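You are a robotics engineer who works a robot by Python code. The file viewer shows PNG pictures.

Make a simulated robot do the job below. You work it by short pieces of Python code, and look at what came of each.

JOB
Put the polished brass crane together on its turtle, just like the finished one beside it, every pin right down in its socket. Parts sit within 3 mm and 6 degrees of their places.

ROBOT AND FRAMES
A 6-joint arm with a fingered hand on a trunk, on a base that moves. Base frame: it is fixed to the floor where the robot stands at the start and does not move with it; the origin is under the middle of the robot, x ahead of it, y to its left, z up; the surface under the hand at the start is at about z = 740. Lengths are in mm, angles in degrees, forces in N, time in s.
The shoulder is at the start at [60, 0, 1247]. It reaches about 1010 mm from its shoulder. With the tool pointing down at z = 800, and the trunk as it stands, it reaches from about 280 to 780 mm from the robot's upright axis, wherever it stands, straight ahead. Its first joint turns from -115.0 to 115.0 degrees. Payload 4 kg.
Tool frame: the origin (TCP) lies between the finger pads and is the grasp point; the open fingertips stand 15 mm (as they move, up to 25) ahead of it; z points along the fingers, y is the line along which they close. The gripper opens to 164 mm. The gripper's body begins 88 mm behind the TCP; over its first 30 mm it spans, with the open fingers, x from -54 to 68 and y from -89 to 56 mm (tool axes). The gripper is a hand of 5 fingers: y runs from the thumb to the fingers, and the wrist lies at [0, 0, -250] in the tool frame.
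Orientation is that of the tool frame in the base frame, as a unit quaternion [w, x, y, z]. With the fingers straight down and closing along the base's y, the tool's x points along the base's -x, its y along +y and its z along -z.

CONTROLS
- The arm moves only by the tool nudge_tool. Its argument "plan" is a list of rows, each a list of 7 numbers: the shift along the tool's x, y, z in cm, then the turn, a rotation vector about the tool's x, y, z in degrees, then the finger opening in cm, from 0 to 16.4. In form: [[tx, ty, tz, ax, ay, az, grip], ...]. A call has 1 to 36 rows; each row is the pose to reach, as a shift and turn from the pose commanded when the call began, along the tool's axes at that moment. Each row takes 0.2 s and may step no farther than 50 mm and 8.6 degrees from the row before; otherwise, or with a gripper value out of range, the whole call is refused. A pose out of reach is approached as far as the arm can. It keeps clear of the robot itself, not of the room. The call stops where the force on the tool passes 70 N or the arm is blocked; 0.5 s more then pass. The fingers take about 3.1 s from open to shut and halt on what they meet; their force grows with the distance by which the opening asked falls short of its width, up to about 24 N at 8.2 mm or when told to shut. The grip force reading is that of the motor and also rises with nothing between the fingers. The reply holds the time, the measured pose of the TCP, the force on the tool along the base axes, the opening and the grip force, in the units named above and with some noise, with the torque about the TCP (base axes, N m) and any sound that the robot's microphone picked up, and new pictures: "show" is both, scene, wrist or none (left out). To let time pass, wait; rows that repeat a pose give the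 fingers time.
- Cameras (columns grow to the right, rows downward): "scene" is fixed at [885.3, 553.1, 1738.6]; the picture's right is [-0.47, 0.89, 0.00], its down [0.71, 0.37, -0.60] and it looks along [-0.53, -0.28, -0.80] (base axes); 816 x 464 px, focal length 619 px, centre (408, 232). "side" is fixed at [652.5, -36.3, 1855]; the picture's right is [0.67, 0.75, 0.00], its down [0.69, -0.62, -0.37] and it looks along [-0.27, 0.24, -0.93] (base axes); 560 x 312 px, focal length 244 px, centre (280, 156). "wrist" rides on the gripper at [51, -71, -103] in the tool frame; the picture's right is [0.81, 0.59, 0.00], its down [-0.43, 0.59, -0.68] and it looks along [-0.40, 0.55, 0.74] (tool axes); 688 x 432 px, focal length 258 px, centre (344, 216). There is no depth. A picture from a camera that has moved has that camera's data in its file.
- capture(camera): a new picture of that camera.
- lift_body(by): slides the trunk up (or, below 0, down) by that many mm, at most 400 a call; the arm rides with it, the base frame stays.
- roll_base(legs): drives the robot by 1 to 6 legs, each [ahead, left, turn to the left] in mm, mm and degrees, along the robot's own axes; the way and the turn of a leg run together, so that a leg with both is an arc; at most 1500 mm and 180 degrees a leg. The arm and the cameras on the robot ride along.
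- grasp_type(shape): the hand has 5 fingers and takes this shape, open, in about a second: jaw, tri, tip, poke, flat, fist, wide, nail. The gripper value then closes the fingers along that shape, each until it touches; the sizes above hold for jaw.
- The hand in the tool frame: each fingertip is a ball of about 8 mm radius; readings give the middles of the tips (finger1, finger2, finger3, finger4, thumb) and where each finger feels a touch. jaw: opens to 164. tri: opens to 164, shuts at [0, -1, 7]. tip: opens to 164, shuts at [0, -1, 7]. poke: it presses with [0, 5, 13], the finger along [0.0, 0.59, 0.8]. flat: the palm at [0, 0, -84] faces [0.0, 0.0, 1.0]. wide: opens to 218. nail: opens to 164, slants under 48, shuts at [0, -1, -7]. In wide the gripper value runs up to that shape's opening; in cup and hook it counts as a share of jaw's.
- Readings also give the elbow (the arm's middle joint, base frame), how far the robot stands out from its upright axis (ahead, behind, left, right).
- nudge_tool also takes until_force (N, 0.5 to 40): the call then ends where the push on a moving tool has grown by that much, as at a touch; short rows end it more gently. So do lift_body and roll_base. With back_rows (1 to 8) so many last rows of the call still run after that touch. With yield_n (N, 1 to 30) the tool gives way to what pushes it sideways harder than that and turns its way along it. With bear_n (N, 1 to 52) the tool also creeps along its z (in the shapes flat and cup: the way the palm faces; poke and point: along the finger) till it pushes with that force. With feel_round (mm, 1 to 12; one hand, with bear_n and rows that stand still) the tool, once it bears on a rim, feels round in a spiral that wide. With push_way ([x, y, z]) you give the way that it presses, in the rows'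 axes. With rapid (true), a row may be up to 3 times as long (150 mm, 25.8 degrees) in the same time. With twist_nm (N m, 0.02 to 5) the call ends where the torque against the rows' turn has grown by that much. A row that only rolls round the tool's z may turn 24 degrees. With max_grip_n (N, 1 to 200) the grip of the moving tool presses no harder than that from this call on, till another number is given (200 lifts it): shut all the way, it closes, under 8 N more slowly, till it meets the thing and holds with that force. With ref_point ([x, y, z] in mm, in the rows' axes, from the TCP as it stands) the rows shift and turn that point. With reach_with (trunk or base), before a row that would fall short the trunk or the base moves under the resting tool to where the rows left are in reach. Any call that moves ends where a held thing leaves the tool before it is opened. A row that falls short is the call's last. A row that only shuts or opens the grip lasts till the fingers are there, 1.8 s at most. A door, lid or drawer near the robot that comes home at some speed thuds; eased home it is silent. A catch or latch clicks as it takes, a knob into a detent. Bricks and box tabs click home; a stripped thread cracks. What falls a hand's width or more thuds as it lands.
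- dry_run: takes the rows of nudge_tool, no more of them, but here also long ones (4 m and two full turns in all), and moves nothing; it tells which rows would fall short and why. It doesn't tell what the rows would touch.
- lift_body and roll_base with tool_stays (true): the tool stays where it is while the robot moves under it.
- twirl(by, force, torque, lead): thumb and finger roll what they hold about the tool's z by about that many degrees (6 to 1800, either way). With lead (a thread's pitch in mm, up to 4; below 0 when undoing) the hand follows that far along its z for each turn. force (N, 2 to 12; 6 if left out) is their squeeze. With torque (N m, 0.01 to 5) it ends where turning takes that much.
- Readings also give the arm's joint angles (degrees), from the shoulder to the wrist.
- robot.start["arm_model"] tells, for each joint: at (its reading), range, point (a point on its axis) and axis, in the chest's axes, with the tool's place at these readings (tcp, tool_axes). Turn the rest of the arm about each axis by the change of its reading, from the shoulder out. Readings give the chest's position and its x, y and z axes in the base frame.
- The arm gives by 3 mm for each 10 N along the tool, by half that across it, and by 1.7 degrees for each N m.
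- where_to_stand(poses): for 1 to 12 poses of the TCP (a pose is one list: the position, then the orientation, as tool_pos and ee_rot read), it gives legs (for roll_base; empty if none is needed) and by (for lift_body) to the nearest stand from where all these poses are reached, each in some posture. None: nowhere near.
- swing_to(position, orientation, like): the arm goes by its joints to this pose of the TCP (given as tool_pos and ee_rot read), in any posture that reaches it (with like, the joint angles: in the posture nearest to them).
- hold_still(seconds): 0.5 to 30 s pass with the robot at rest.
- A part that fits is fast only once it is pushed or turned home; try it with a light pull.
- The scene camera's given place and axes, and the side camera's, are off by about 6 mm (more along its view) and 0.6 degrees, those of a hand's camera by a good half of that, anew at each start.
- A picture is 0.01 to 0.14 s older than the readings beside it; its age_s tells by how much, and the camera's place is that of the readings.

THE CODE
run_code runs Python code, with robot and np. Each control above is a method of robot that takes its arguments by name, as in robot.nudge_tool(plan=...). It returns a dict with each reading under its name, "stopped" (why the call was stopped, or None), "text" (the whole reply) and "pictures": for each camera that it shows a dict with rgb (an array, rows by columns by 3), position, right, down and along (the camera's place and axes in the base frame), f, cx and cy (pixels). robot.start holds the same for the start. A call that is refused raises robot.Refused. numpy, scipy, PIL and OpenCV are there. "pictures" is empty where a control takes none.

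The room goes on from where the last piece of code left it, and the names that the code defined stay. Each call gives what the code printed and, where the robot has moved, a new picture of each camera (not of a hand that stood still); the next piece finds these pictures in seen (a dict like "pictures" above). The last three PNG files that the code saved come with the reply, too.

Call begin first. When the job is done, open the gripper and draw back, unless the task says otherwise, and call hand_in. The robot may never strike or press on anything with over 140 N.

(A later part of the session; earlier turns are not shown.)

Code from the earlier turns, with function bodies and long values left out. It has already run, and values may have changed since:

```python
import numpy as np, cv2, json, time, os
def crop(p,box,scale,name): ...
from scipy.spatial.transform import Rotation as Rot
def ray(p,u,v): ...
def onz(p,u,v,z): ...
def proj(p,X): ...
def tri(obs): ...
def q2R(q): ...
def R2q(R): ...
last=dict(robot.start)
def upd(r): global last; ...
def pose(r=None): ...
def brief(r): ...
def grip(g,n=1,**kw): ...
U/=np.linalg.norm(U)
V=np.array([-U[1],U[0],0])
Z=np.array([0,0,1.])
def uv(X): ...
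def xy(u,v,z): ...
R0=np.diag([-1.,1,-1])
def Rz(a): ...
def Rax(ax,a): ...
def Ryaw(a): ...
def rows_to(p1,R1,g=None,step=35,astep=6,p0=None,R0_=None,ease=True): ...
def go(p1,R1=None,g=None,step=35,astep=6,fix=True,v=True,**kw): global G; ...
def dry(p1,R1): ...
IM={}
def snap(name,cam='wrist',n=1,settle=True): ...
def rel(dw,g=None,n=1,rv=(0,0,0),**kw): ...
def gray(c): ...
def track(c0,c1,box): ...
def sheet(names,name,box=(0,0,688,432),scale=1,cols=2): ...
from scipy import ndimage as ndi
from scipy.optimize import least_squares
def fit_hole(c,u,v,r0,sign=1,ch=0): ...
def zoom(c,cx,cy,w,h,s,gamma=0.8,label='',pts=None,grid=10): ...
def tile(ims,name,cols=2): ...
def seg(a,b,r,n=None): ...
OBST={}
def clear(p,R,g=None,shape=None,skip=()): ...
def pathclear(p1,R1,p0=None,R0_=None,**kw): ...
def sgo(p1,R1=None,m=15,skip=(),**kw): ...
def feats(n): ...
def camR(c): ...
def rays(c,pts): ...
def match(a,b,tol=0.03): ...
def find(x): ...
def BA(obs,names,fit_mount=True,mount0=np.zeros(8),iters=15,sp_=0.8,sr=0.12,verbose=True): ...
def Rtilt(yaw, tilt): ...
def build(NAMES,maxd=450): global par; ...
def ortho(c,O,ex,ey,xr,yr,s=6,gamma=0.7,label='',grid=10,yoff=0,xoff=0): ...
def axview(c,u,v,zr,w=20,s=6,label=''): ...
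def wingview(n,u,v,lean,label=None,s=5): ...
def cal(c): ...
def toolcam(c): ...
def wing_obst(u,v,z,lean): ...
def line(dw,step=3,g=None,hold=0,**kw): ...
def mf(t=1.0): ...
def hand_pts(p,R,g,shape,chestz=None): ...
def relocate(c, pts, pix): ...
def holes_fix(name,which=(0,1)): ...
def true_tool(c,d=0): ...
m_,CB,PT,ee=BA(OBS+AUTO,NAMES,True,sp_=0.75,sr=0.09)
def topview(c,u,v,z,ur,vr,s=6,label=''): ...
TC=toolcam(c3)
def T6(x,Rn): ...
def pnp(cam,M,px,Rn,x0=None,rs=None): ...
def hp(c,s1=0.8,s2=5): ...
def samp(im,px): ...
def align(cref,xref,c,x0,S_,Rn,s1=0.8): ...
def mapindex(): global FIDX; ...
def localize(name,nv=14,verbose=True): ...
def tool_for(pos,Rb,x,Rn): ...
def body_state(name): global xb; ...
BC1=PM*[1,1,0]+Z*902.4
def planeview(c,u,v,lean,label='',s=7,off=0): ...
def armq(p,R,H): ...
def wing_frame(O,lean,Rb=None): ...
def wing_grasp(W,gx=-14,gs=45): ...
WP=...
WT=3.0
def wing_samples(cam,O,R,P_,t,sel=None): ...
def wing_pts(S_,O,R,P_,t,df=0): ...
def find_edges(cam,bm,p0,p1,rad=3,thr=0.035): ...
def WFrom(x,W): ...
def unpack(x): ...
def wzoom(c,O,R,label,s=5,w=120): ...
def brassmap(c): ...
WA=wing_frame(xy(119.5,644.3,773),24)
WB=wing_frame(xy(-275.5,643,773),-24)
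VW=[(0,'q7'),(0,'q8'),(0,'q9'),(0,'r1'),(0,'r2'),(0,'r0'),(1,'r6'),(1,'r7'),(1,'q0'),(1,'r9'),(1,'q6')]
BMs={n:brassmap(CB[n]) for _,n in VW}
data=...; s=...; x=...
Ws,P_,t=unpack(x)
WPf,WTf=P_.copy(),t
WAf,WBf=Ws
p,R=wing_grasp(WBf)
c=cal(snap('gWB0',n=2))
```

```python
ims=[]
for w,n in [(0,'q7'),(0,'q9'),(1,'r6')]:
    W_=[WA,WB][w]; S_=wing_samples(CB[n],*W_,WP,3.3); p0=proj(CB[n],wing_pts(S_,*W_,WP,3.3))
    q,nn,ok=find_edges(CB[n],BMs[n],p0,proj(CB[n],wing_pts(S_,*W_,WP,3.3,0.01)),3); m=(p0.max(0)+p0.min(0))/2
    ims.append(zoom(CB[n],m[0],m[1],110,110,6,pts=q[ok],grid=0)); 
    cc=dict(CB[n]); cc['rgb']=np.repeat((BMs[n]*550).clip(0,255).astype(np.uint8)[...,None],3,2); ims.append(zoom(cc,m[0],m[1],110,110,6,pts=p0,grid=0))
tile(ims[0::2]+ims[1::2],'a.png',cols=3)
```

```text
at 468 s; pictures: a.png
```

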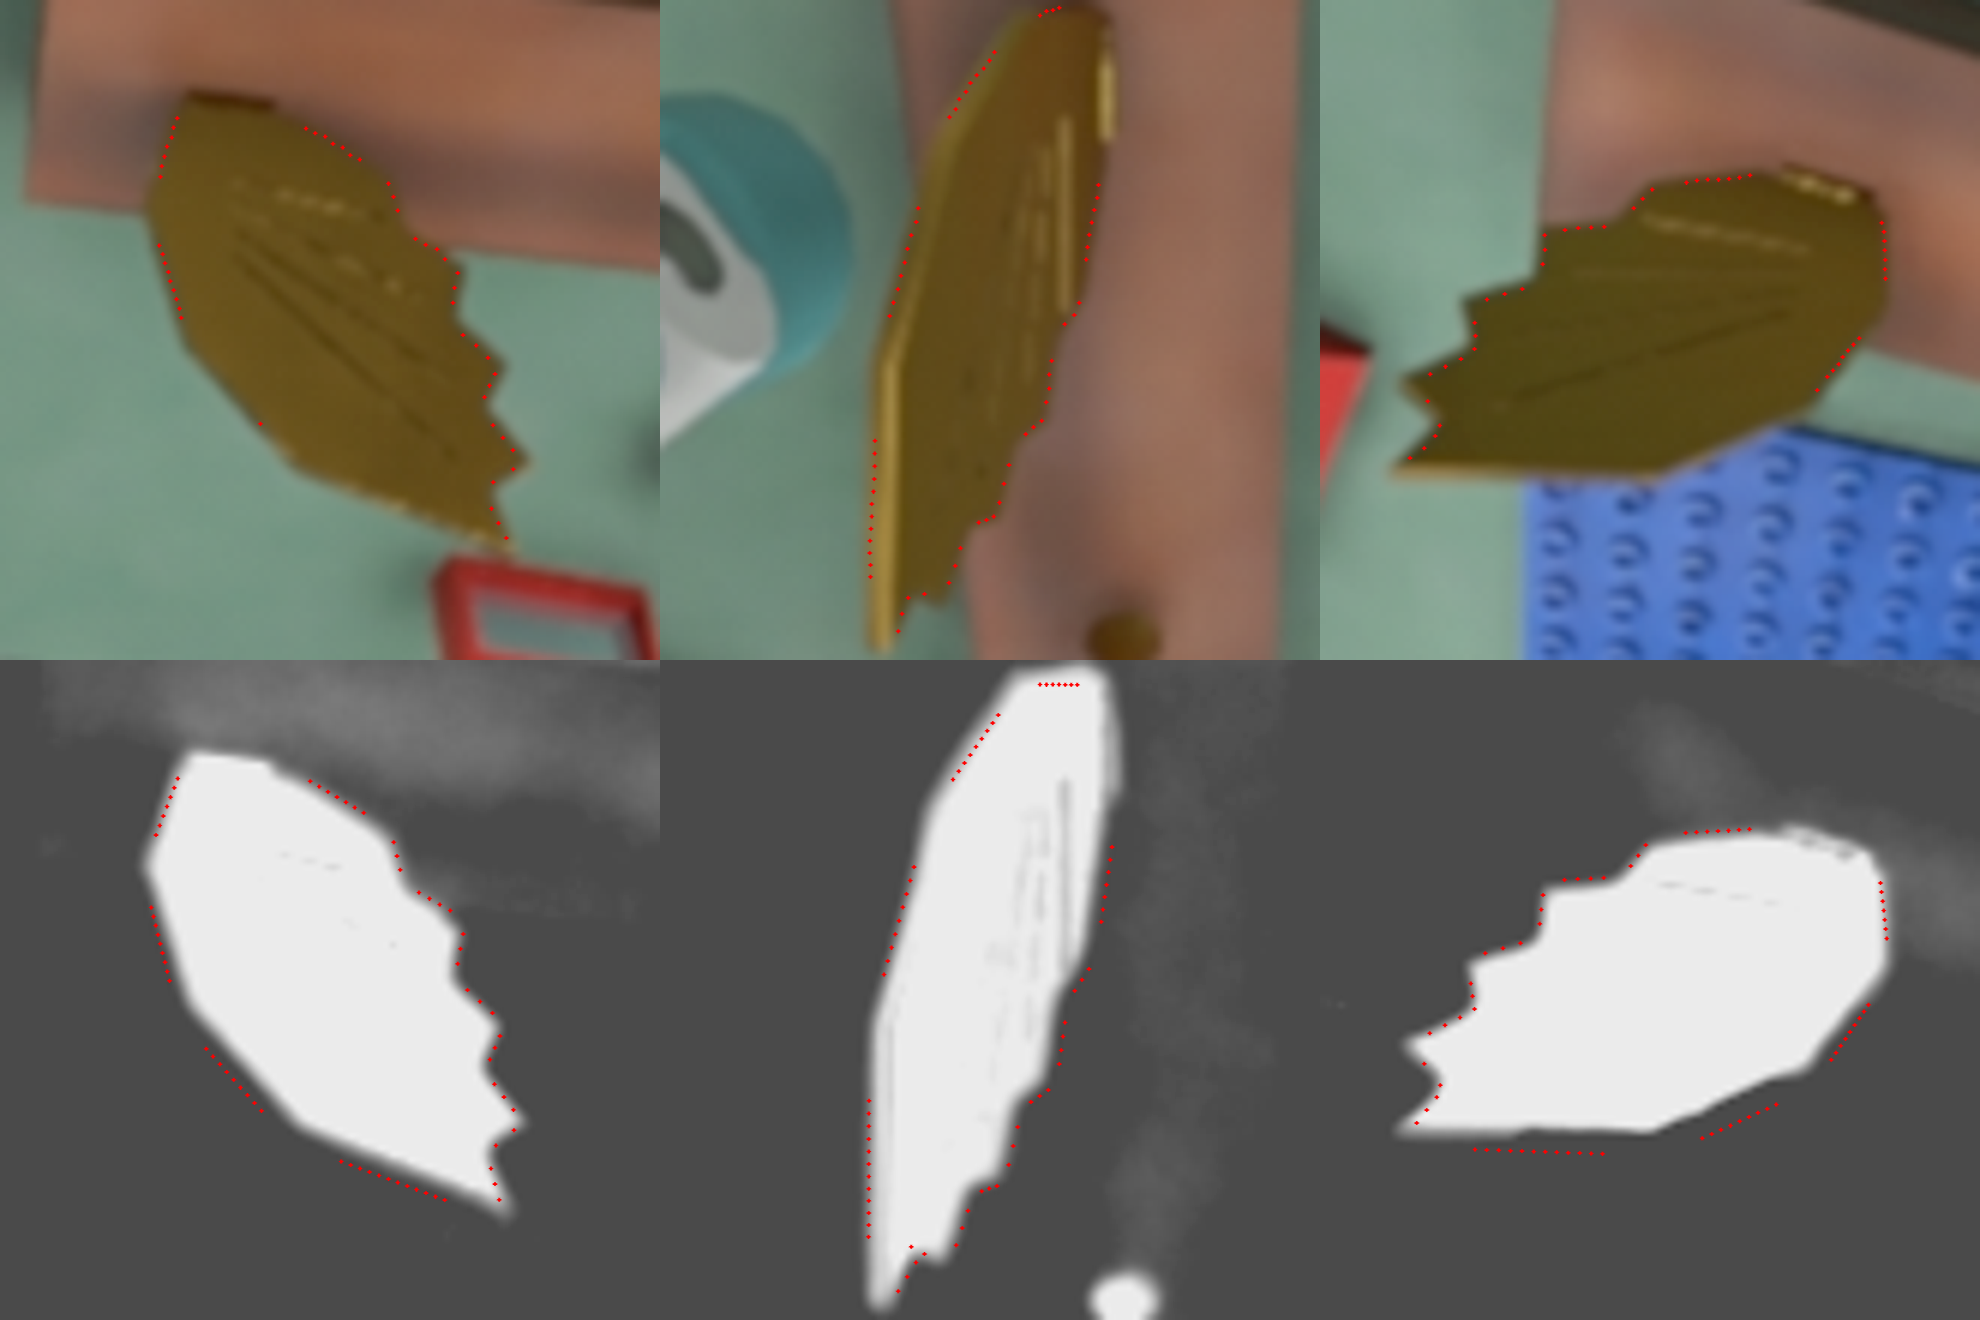

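```python
def brassmap(c):
    a=ndi.gaussian_filter(c['rgb'].astype(float),(0.5,0.5,0)); return (0.38*a[...,1]-a[...,2])/200
WP=WPf.copy(); WA,WB=WAf,WBf
CB['gWB0']=localize('gWB0'); VW=[(0,'q7'),(0,'q8'),(0,'q9'),(0,'r1'),(0,'r2'),(0,'r0'),(1,'r6'),(1,'r7'),(1,'q0'),(1,'r9'),(1,'q6'),(1,'gWB0')]
BMs={n:brassmap(CB[n]) for _,n in VW}; x=np.zeros(41)
for it,rad in enumerate([3,3,2,1.5,1.5]):
    Ws,P_,t=unpack(x); data=[]
    for w,n in VW:
        S_=wing_samples(CB[n],*Ws[w],P_,t); q,nn,ok=find_edges(CB[n],BMs[n],proj(CB[n],wing_pts(S_,*Ws[w],P_,t)),proj(CB[n],wing_pts(S_,*Ws[w],P_,t,0.01)),rad,0.025); data.append((w,n,S_[ok],q[ok],nn[ok]))
    def f(x):
        Ws,P_,t=unpack(x); return np.concatenate([((proj(CB[n],wing_pts(S_,*Ws[w],P_,t))-q)*nn).sum(1)/0.3 for w,n,S_,q,nn in data]+[x[12:40]/1.5,x[40:]/0.5])
    s=least_squares(f,x,loss='cauchy'); x=s.x
Ws,P_,t=unpack(x); print('t',t,'res',np.median(np.abs(s.fun))*0.3); print(P_.T)
for O,R in Ws: print(uv(O),uv(R.T).round(3).tolist(),'lean',np.degrees(np.arcsin(R[:,2]@V)))
WPf,WTf=P_.copy(),t; WAf,WBf=Ws
p,R=wing_grasp(WBf,-14,43); sgo(p-R[:,2]*45,R,m=3,step=10); sgo(p,R,m=3,step=4,until_force=3)
c=cal(snap('gWB1',n=2)); brief(last); pt,Rt=true_tool(c); print('wing in tool',Rt.T@(WBf[0]+WBf[1]@[-14,0,43]-pt))
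tile([wzoom(CB[n],*Ws[w],n,s=4) for w,n in VW[:3]+VW[6:7]]+[wzoom(c,*WBf,'',s=3,w=160)],'a.png',cols=3)
```

```text
loc gWB0 n 25 inl 18 x [-0.2  -0.15  0.41  0.   -0.1  -0.05] sd [0.49 0.52 0.53]
t 3.452476116843678 res 0.19901743390010213
[[  9.44  14.28   6.3  -12.84 -50.03 -46.48 -53.92 -46.36 -49.97 -41.28 -43.16 -32.64 -29.26  -9.35]
 [ -0.15  21.64  45.88  66.67  78.56  68.39  63.31  53.84  45.59  37.87  27.98  22.06  11.87   0.22]]
[120.07 644.52 774.18] [[1.0, 0.008, 0.026], [0.003, 0.913, -0.409], [-0.027, 0.409, 0.912]] lean 24.128063136212546
[-275.15  642.91  774.47] [[1.0, 0.008, 0.03], [-0.019, 0.915, 0.403], [-0.024, -0.403, 0.915]] lean -23.76601512017964
at uv [-292.17  605.17  862.3 ] err [-0.25  0.97  1.33] ang 0.21 F [0.6, 0.4, 0.3] gap 34.2 J [-91.5, 78.5, 0.0, 73.1, -58.1, 17.7, 89.7]
at uv [-290.02  622.89  818.7 ] err [ 0.39  0.01 -1.1 ] ang 0.42 F [0.2, 0.3, -0.1] gap 34.2 J [-90.5, 86.9, 0.0, 62.4, -52.1, 18.8, 83.0]
t 472.4 pos [118.3, 676.9, 818.8] q [0.076, 0.289, 0.935, 0.191] F [0.3, 0.0, -0.5] T [0.0, -0.01, 0.03] gap 34.2 gf 0.1 stop None
wing in tool [0.47 0.61 5.6 ]
at 472 s; pictures: scene, wrist, side, a.png
```

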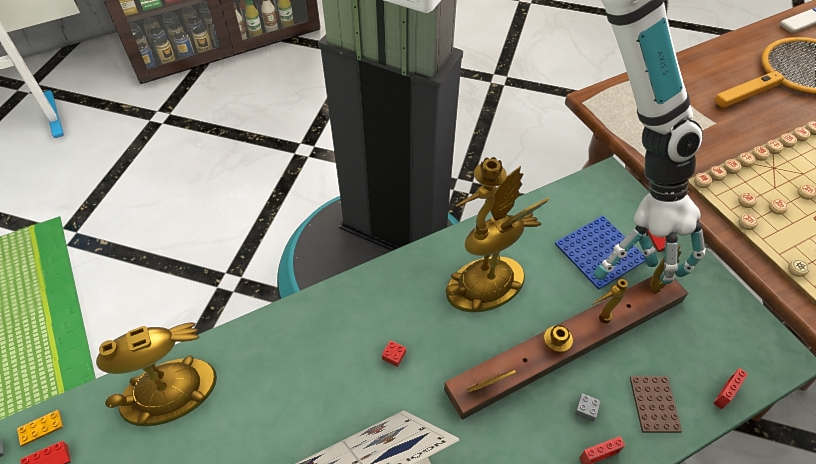

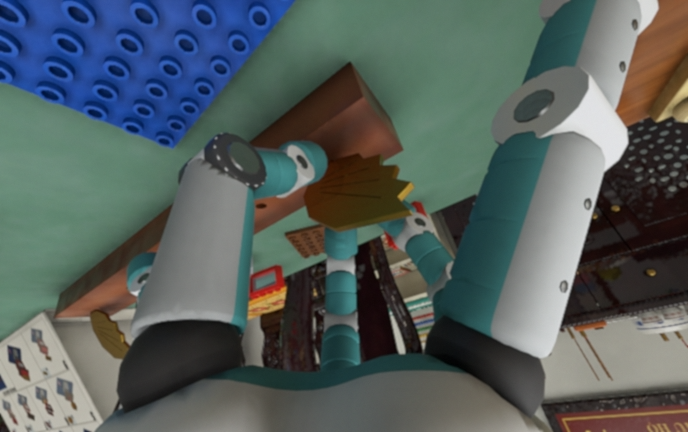

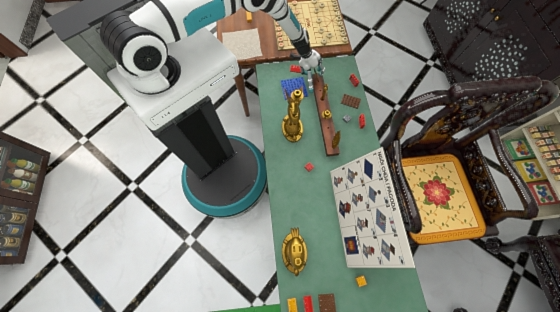

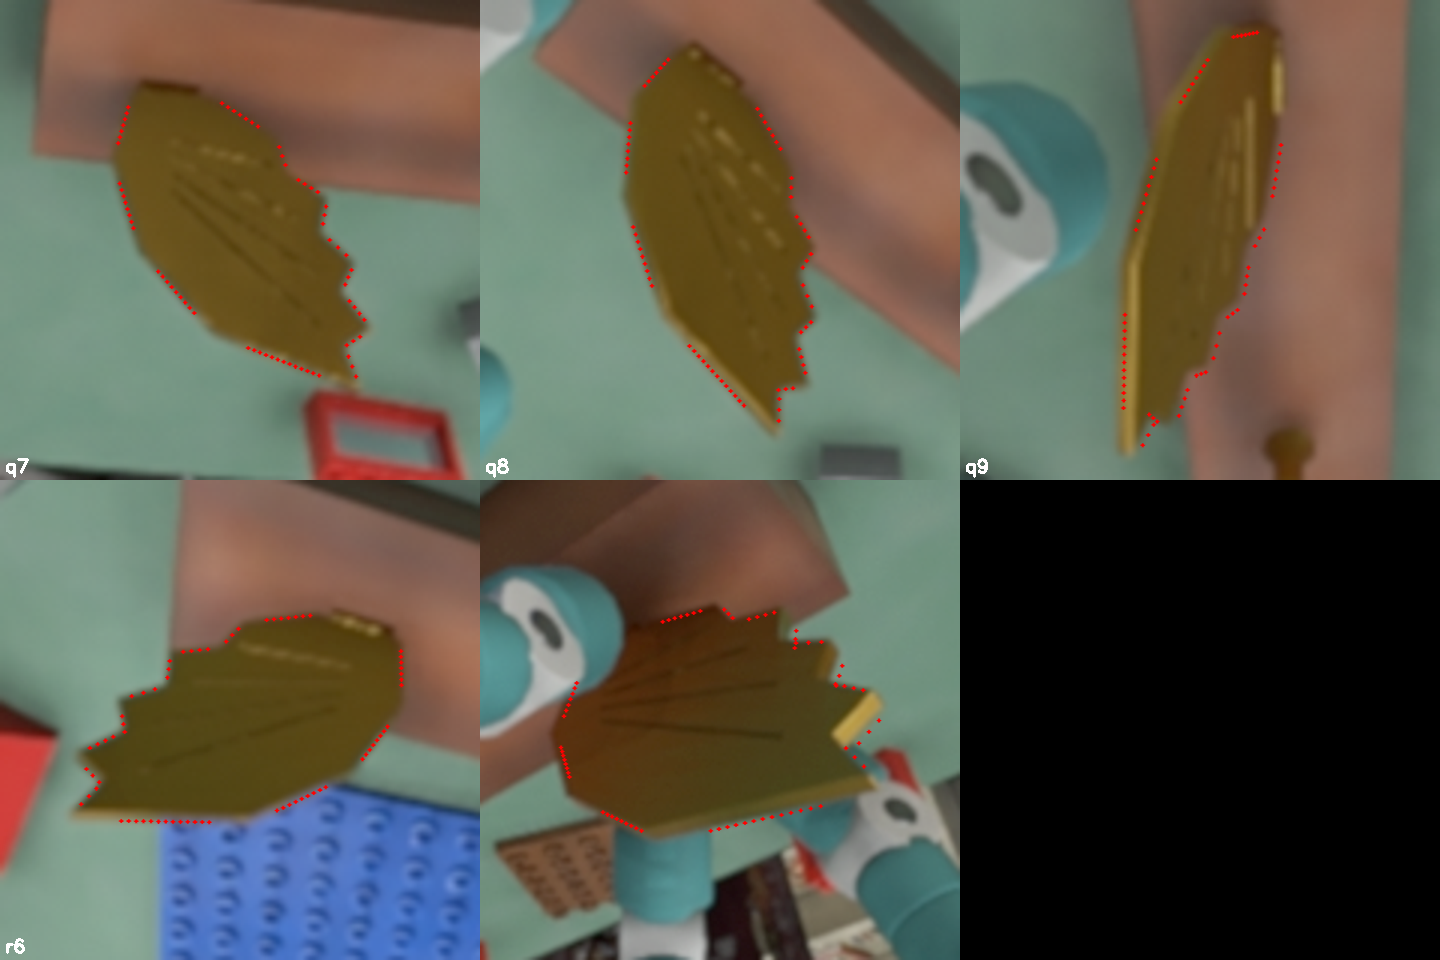

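```python
p,R=wing_grasp(WBf,-4.5,39); sgo(p,R,m=3,step=4,until_force=3)
r=grip(14,2); G=0; r=grip(0,3,max_grip_n=16); brief(r); print(r.get('touch'),r['fingertips'],mf())
c=cal(snap('gWB2',n=2)); pt,Rt=true_tool(c)
tile([wzoom(c,*WBf,'',s=7,w=160)],'a.png',cols=1)
```

```text
at uv [-280.8   623.83  816.3 ] err [-0.34 -0.38 -0.12] ang 0.18 F [0.4, -0.1, 0.3] gap 34.2 J [-89.5, 86.7, 0.0, 63.2, -53.5, 17.8, 83.2]
t 477.4 pos [126.7, 671.6, 815.9] q [0.075, 0.286, 0.936, 0.191] F [0.1, 1.4, -0.2] T [0.06, -0.02, 0.03] gap 0.8 gf 16.4 stop None
[None, [4.2, 4.4, 7.0], [-3.7, 4.5, 7.1], None, [0.1, -2.0, 6.0]] [[95.1, -31.1, 2.5], [5.9, 7.1, 8.1], [-6.2, 5.7, 7.4], [-97.7, -31.5, 1.2], [-0.1, -7.2, 5.5]] [0.29 0.88 0.02]
at 479 s; pictures: scene, wrist, side, a.png
```

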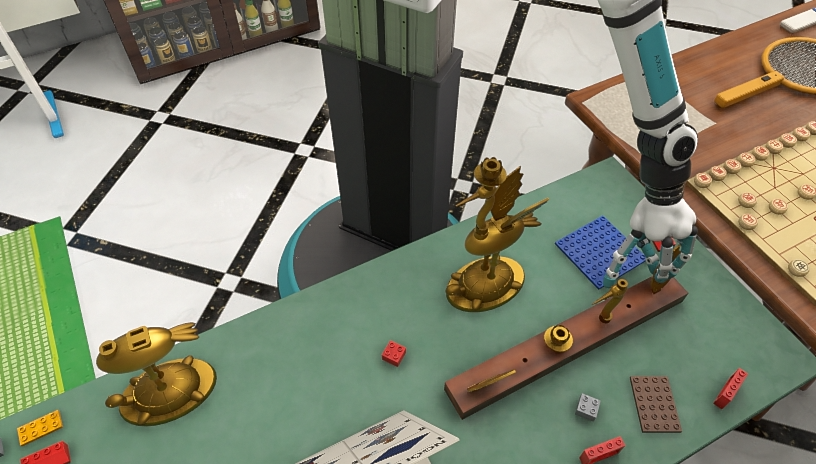

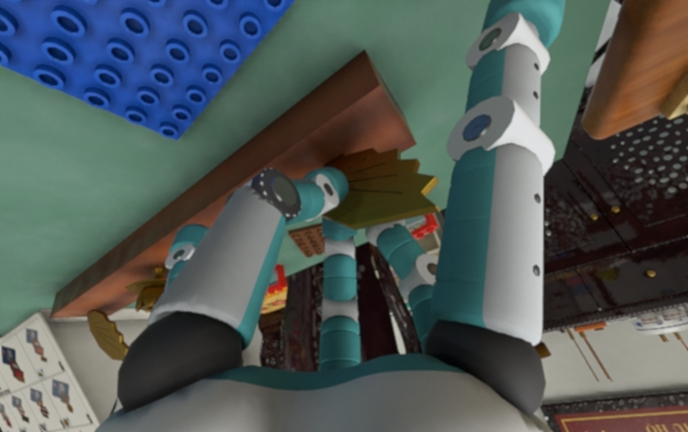

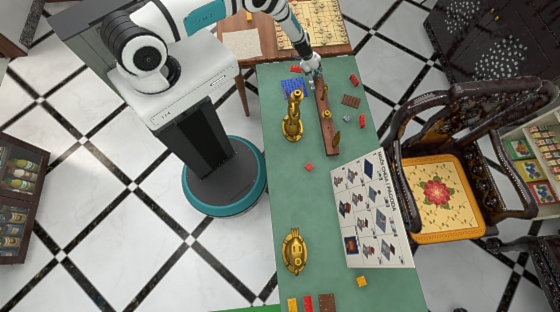

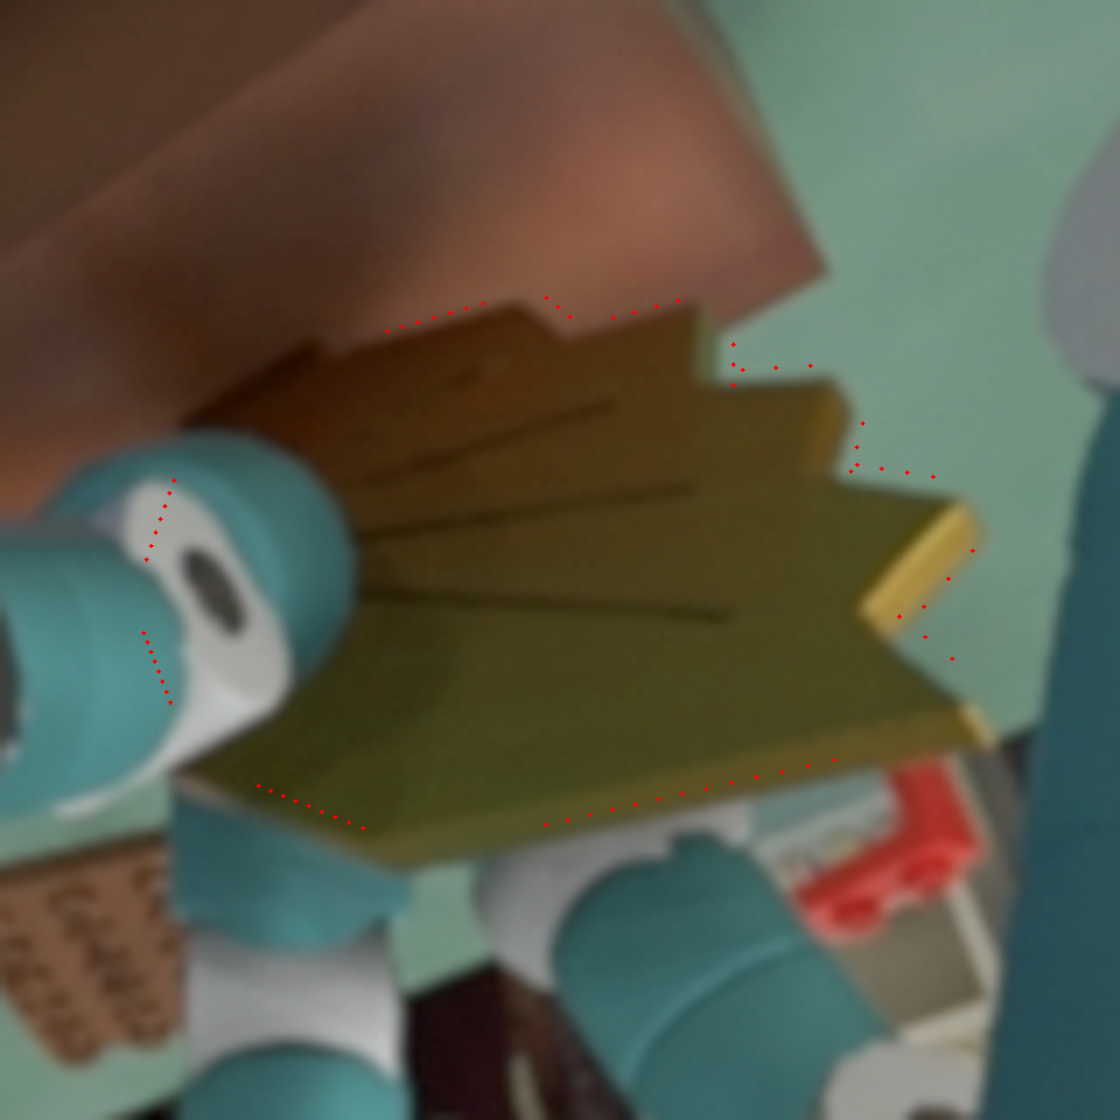

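```python
r=line((0,0,10),step=1.5,until_force=6); brief(r); print(mf()); c1=cal(snap('gWB3',n=2))
if not r['stopped']:
    r=line((0,0,25),step=2,until_force=6); brief(r); print(mf(),last.get('touch'))
c2=cal(snap('gWB4',n=3))
tile([zoom(c1,375,180,150,130,6),zoom(c2,375,180,150,130,6)],'a.png',cols=2)
```

```text
t 480.6 pos [127.0, 671.3, 827.1] q [0.075, 0.286, 0.936, 0.191] F [0.2, 0.4, -2.1] T [0.03, -0.02, -0.02] gap 0.0 gf 16.3 stop None
[ 0.03  0.66 -1.02]
t 485.1 pos [126.1, 671.7, 851.8] q [0.076, 0.285, 0.936, 0.191] F [0.0, -0.3, -2.2] T [0.01, -0.03, -0.01] gap 0.1 gf 16.0 stop None
[-0.02  0.1  -1.29] [None, [2.8, 5.0, 7.9], [-3.9, 5.0, 7.1], None, [0.0, -0.4, 5.7]]
at 487 s; pictures: scene, wrist, side, a.png
```

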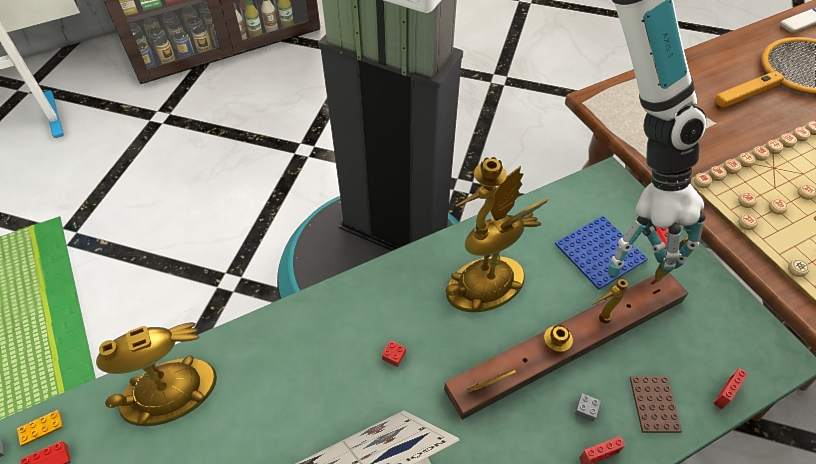

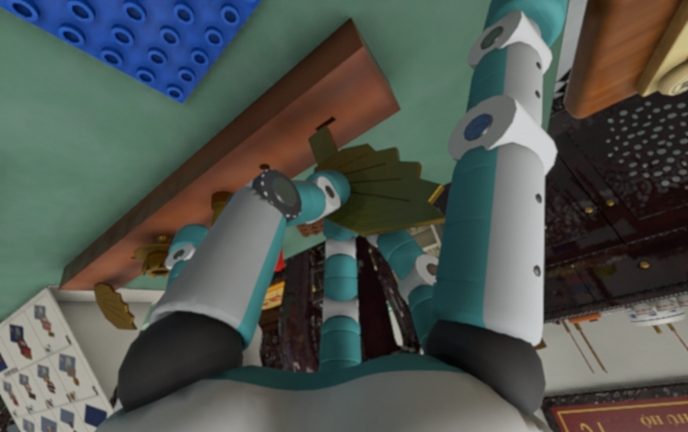

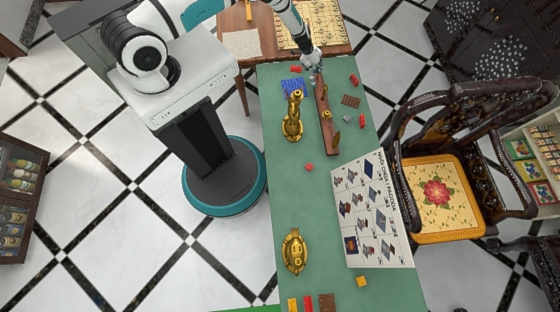

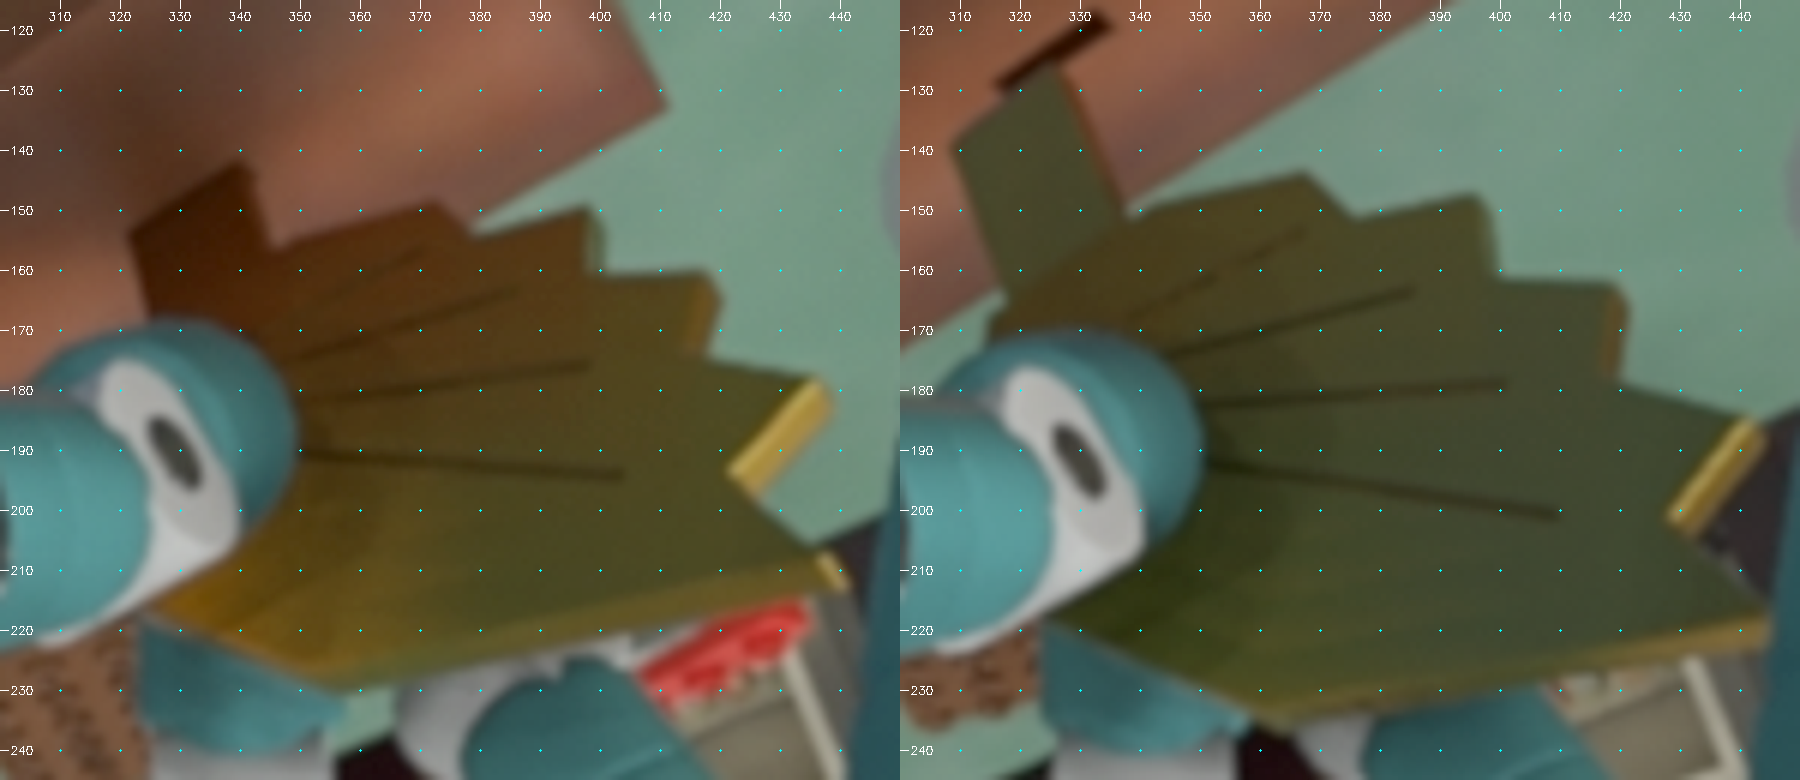

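```python
print(mf(4)); c3=cal(snap('gWB5',n=3)); print(track(c2,c3,(355,140,445,225)),track(c2,c3,(305,130,340,165)))
def poly_samples(cl,P_,edges):
    sg=np.sign(cl[1]); out=[]
    for i in edges:
        a,b=P_[i],P_[i+1]; d=b-a; L=np.linalg.norm(d); nrm=np.array([d[1],-d[0]])/L
        vis=(np.array([cl[0],cl[2]])-a)@nrm>0
        for f in np.linspace(0.2,0.8,max(3,int(L/2))): out.append((i,f,-sg if vis else sg))
    return np.array(out)
# tab: (x centre, half width, length, bend, in-plane skew, offset along normal, half... )
TAB=np.array([0.,8.0,20,22,1.7,0.0])
def tab_frame(O,R,tb,side):
    Rt=R@Rax([1,0,0],side*tb[3])@Rax([0,1,0],tb[4]); return O+R@[tb[0],side*tb[5],0],Rt
def tab_poly(tb): return np.array([(-tb[1],-1),(-tb[1],-tb[2]),(tb[1],-tb[2]),(tb[1],-1)])
def occl(c,q):
    a=c['rgb'].astype(int); m=((a[...,2]>a[...,0]+25)&(a[...,1]-a[...,2]<14))|((abs(a[...,0]-a[...,2])<14)&(a[...,1]>130)&(a[...,1]-a[...,0]<12))
    return m[q[:,1].astype(int).clip(0,431),q[:,0].astype(int).clip(0,687)]
def wing_data(c,cam,bm,O,R,P_,t,tb,side,rad,edges,tedges,hide=None):
    out=[]
    for kind,(O_,R_),Pq,ed in [(0,(O,R),P_,edges),(1,tab_frame(O,R,tb,side),tab_poly(tb),tedges)]:
        if not len(ed): continue
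        S_=poly_samples(R_.T@(cam['position']-O_),Pq,ed); p0=proj(cam,wing_pts(S_,O_,R_,Pq,t))
        q,nn,ok=find_edges(cam,bm,p0,proj(cam,wing_pts(S_,O_,R_,Pq,t,0.01)),rad,0.02)
        if hide is not None: ok&=~hide(p0)
        out.append((kind,S_[ok],q[ok],nn[ok]))
    return out
def wing_res(cam,D,O,R,P_,t,tb,side):
    r=[]
    for kind,S_,q,nn in D:
        X=wing_pts(S_,O,R,P_,t) if kind==0 else wing_pts(S_,*tab_frame(O,R,tb,side),tab_poly(tb),t)
        r.append(((proj(cam,X)-q)*nn).sum(1)/0.3)
    return np.concatenate(r)
def wing_draw(c,cam,O,R,P_,t,tb,side,s=6,label=''):
    Ot,Rt=tab_frame(O,R,tb,side)
    pp=np.vstack([proj(cam,wing_pts(poly_samples(R.T@(cam['position']-O),P_,range(13)),O,R,P_,t)),proj(cam,wing_pts(poly_samples(Rt.T@(cam['position']-Ot),tab_poly(tb),range(3)),Ot,Rt,tab_poly(tb),t))])
    return zoom(c,375,175,160,140,s,pts=pp,label=label)
# manual corners in gWB4 for a start (near face)
kp={3:(363,232.5),5:(428,201),6:(440,184.5),8:(417,162.3),10:(395.5,147.3),12:(367.5,143.8),13:(340,150)}
M=np.array([(WPf[i][0],-WTf/2,WPf[i][1]) for i in kp]); xw,e=pnp(TC,M,np.array(list(kp.values())),R0,x0=np.array([-4.5,1,46,0,0,0.])); print(xw,e)
O,R=T6(xw,R0)
tile([wing_draw(c3,TC,O,R,WPf,WTf,TAB,-1)],'a.png',cols=1)
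```

```text
[ 0.13  0.11 -1.14]
[-0.08 -0.19] [-0.32  0.27]
[-5.74 -4.98 46.12 12.98 -1.04 -1.53] 0.33142279657769796
at 491 s; pictures: scene, wrist, side, a.png
```

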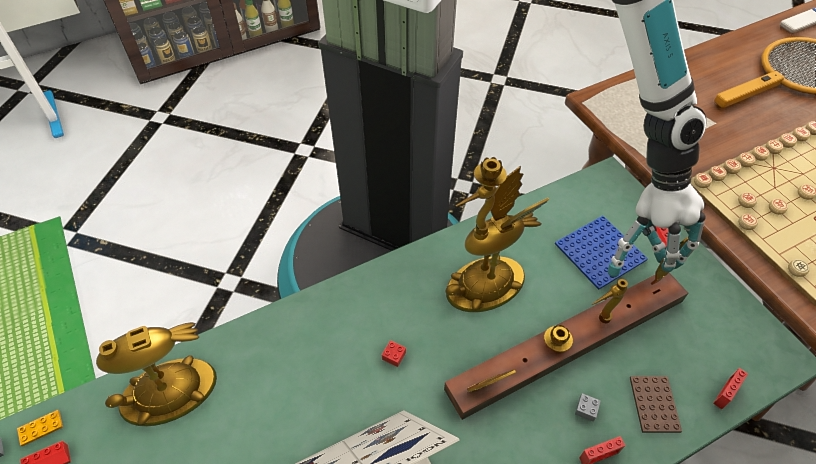

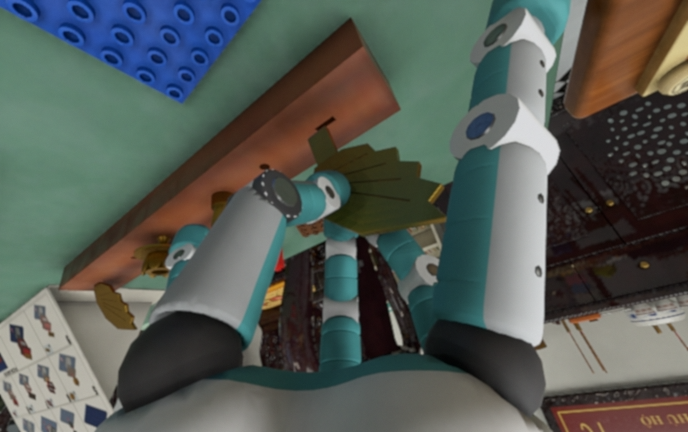

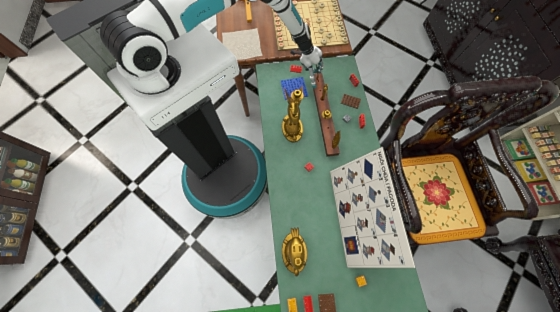

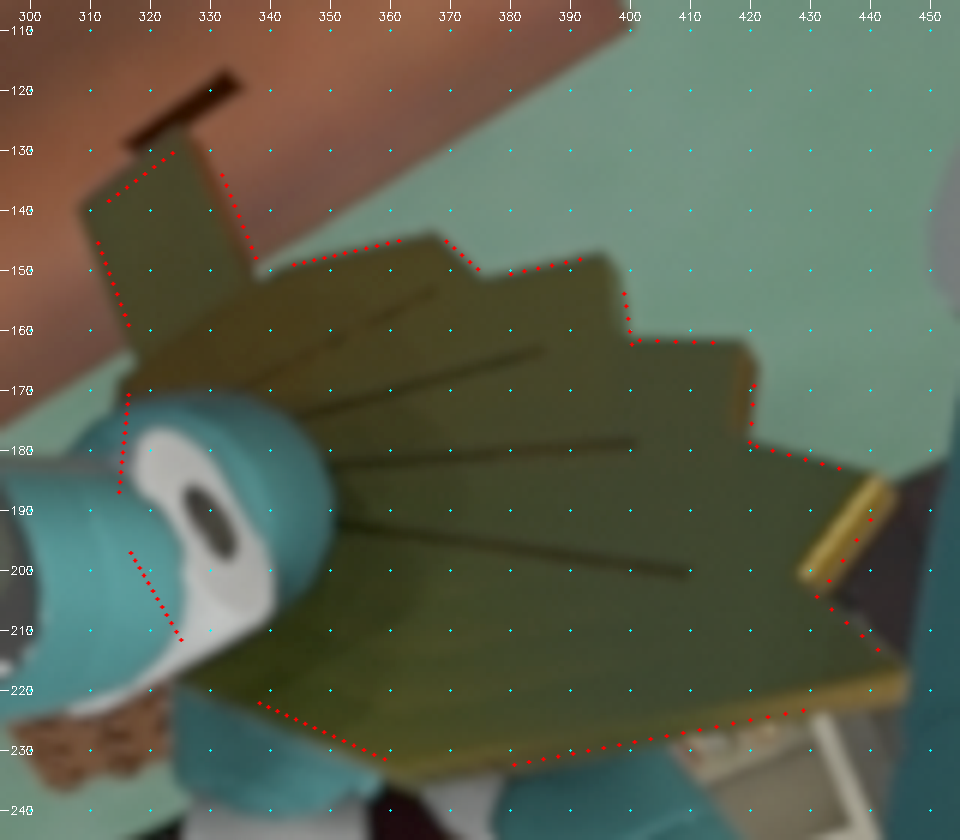

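```python
hideB=lambda p: (np.hypot(p[:,0]-330,p[:,1]-191)<25)|((p[:,0]<335)&(p[:,1]>170))|(p[:,0]>443)
CB['gWB1']=localize('gWB1')
CL2=localize('gWB2'); pt,Rt=true_tool(CL2); x2=np.r_[Rt.T@(WBf[0]-pt),Rot.from_matrix(Rt.T@WBf[1]@R0.T).as_rotvec(degrees=True)]; print(x2)
WP=WPf.copy(); WA,WB=WAf,WBf
far=[(0,'q7'),(0,'q8'),(0,'q9'),(0,'r1'),(0,'r2'),(0,'r0'),(1,'r6'),(1,'r7'),(1,'q0'),(1,'r9'),(1,'q6'),(1,'gWB0'),(1,'gWB1')]
near=['gWB2','gWB3','gWB5']
BMs={n:brassmap(IM[n]) for n in [n for _,n in far]+near}
x=np.r_[np.zeros(41),TAB+[0,0,2,0,0,0],x2,x2+[0,0,0,2,0,0],xw,np.zeros(3*len(far))]; WT=WTf
def up2(x):
    Ws,P_,t=unpack(x); cams=[]
    for i,(w,n) in enumerate(far):
        cc=dict(CB[n]); cc['position']=CB[n]['position']+x[65+3*i:68+3*i]; cams.append(cc)
    return Ws,P_,t,x[41:47],[T6(x[47+6*i:53+6*i],R0) for i in range(3)],cams
for it,rad in enumerate([4,3,3,2,1.5,1.5]):
    Ws,P_,t,tb,Ts,cams=up2(x); data=[]
    for (w,n),cam in zip(far,cams):
        hide=(lambda p:(np.hypot(p[:,0]-305,p[:,1]-162)<27)) if n[:2]=='gW' else None
        data.append(wing_data(IM[n],cam,BMs[n],*Ws[w],P_,t,tb,0,min(rad,2.5),range(13),[],hide))
    dn=[wing_data(IM[n],TC,BMs[n],*Ts[i],P_,t,tb,-1,rad,range(2,13),[[],[],[0,1,2]][i],hideB) for i,n in enumerate(near)]
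    def f(x):
        Ws,P_,t,tb,Ts,cams=up2(x)
        return np.concatenate([wing_res(cam,D,*Ws[w],P_,t,tb,0) for (w,n),D,cam in zip(far,data,cams)]+[wing_res(TC,D,*Ts[i],P_,t,tb,-1) for i,D in enumerate(dn)]+[x[12:40]/1.5,x[40:41]/0.5,(tb-[0,8,22,23,1.7,0])/[2,1,5,1.5,2,0.7],x[65:]/0.4])
    s=least_squares(f,x,loss='cauchy'); x=s.x
Ws,P_,t,tb,Ts,cams=up2(x); print('t',t,'tab',tb,'res',np.median(np.abs(s.fun))*0.3); print(P_.T); print(x[47:65].reshape(3,6))
for O,R in Ws: print(uv(O),uv(R.T).round(3).tolist(),'lean',np.degrees(np.arcsin(R[:,2]@V)))
tile([wing_draw(IM[n],TC,*Ts[i],P_,t,tb,-1,s=5,label=n) for i,n in enumerate(near)],'a.png',cols=2)
WPf,WTf,TABf=P_.copy(),t,tb.copy(); WAf,WBf=Ws; xw=x[59:65].copy()
# finished crane's wings
for side,views in [(1,['q10','q9','q6','q5','q3']),(-1,['q10','q6','q5','q3'])]:
    W_=(xy(-32.5,467.8+side*10,929),np.array([U,V,Z]).T@Rax([1,0,0],-side*23)@Rax([0,1,0],-1)); xx=np.zeros(6)
    for rad in [5,4,3,2,2]:
        O,R=WFrom(xx,W_); D=[wing_data(IM[n],CB[n],brassmap(IM[n]),O,R,WPf,WTf,TABf,side,rad,range(2,9),[]) for n in views]
        xx=least_squares(lambda y:np.concatenate([wing_res(CB[n],d_,*WFrom(y,W_),WPf,WTf,TABf,side) for n,d_ in zip(views,D)]+[y/3]),xx,loss='cauchy').x
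    O,R=WFrom(xx,W_); print('ref',side,uv(O),uv(R.T).round(3).tolist(),'lean',np.degrees(np.arcsin(R[:,2]@V)))
```

```text
loc gWB1 n 9 inl 5 x [ 0.08  0.06  0.21 -0.04 -0.06 -0.03] sd [0.68 0.57 0.58]
loc gWB2 n 6 inl 3 x [-0.06  0.25 -0.1   0.    0.01  0.03] sd [0.66 0.57 0.56]
[-3.37  0.18 45.93 -0.11  0.07  0.18]
t 3.3085295975256583 tab [-0.25  7.98 21.61 22.97  0.62 -0.02] res 0.10223399085357004
[[  9.4   14.49   6.81 -13.48 -50.   -46.35 -53.99 -46.26 -49.91 -41.27 -43.21 -32.54 -29.42  -9.46]
 [ -0.14  21.62  45.56  67.    78.73  68.31  63.47  53.65  45.76  37.75  27.93  22.05  12.01   0.03]]
[[-4.14 -0.77 43.22 -0.65  0.04  0.11]
 [-4.2  -0.74 42.99 -0.18 -0.    0.3 ]
 [-5.17 -6.76 42.46 11.13 -1.19 -1.02]]
[120.07 644.6  774.33] [[1.0, 0.006, 0.029], [0.006, 0.914, -0.406], [-0.029, 0.406, 0.913]] lean 23.964759909816365
[-274.87  642.73  774.72] [[0.999, 0.006, 0.034], [-0.019, 0.915, 0.403], [-0.028, -0.403, 0.915]] lean -23.768316694162944
ref 1 [-38.52 466.6  926.22] [[0.992, -0.092, -0.09], [0.035, 0.866, -0.498], [0.124, 0.491, 0.862]] lean 29.38788543205004
ref -1 [-31.69 463.06 928.62] [[0.994, 0.101, 0.032], [-0.106, 0.918, 0.382], [0.009, -0.383, 0.924]] lean -22.51660223729428
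at 491 s; pictures: a.png
```

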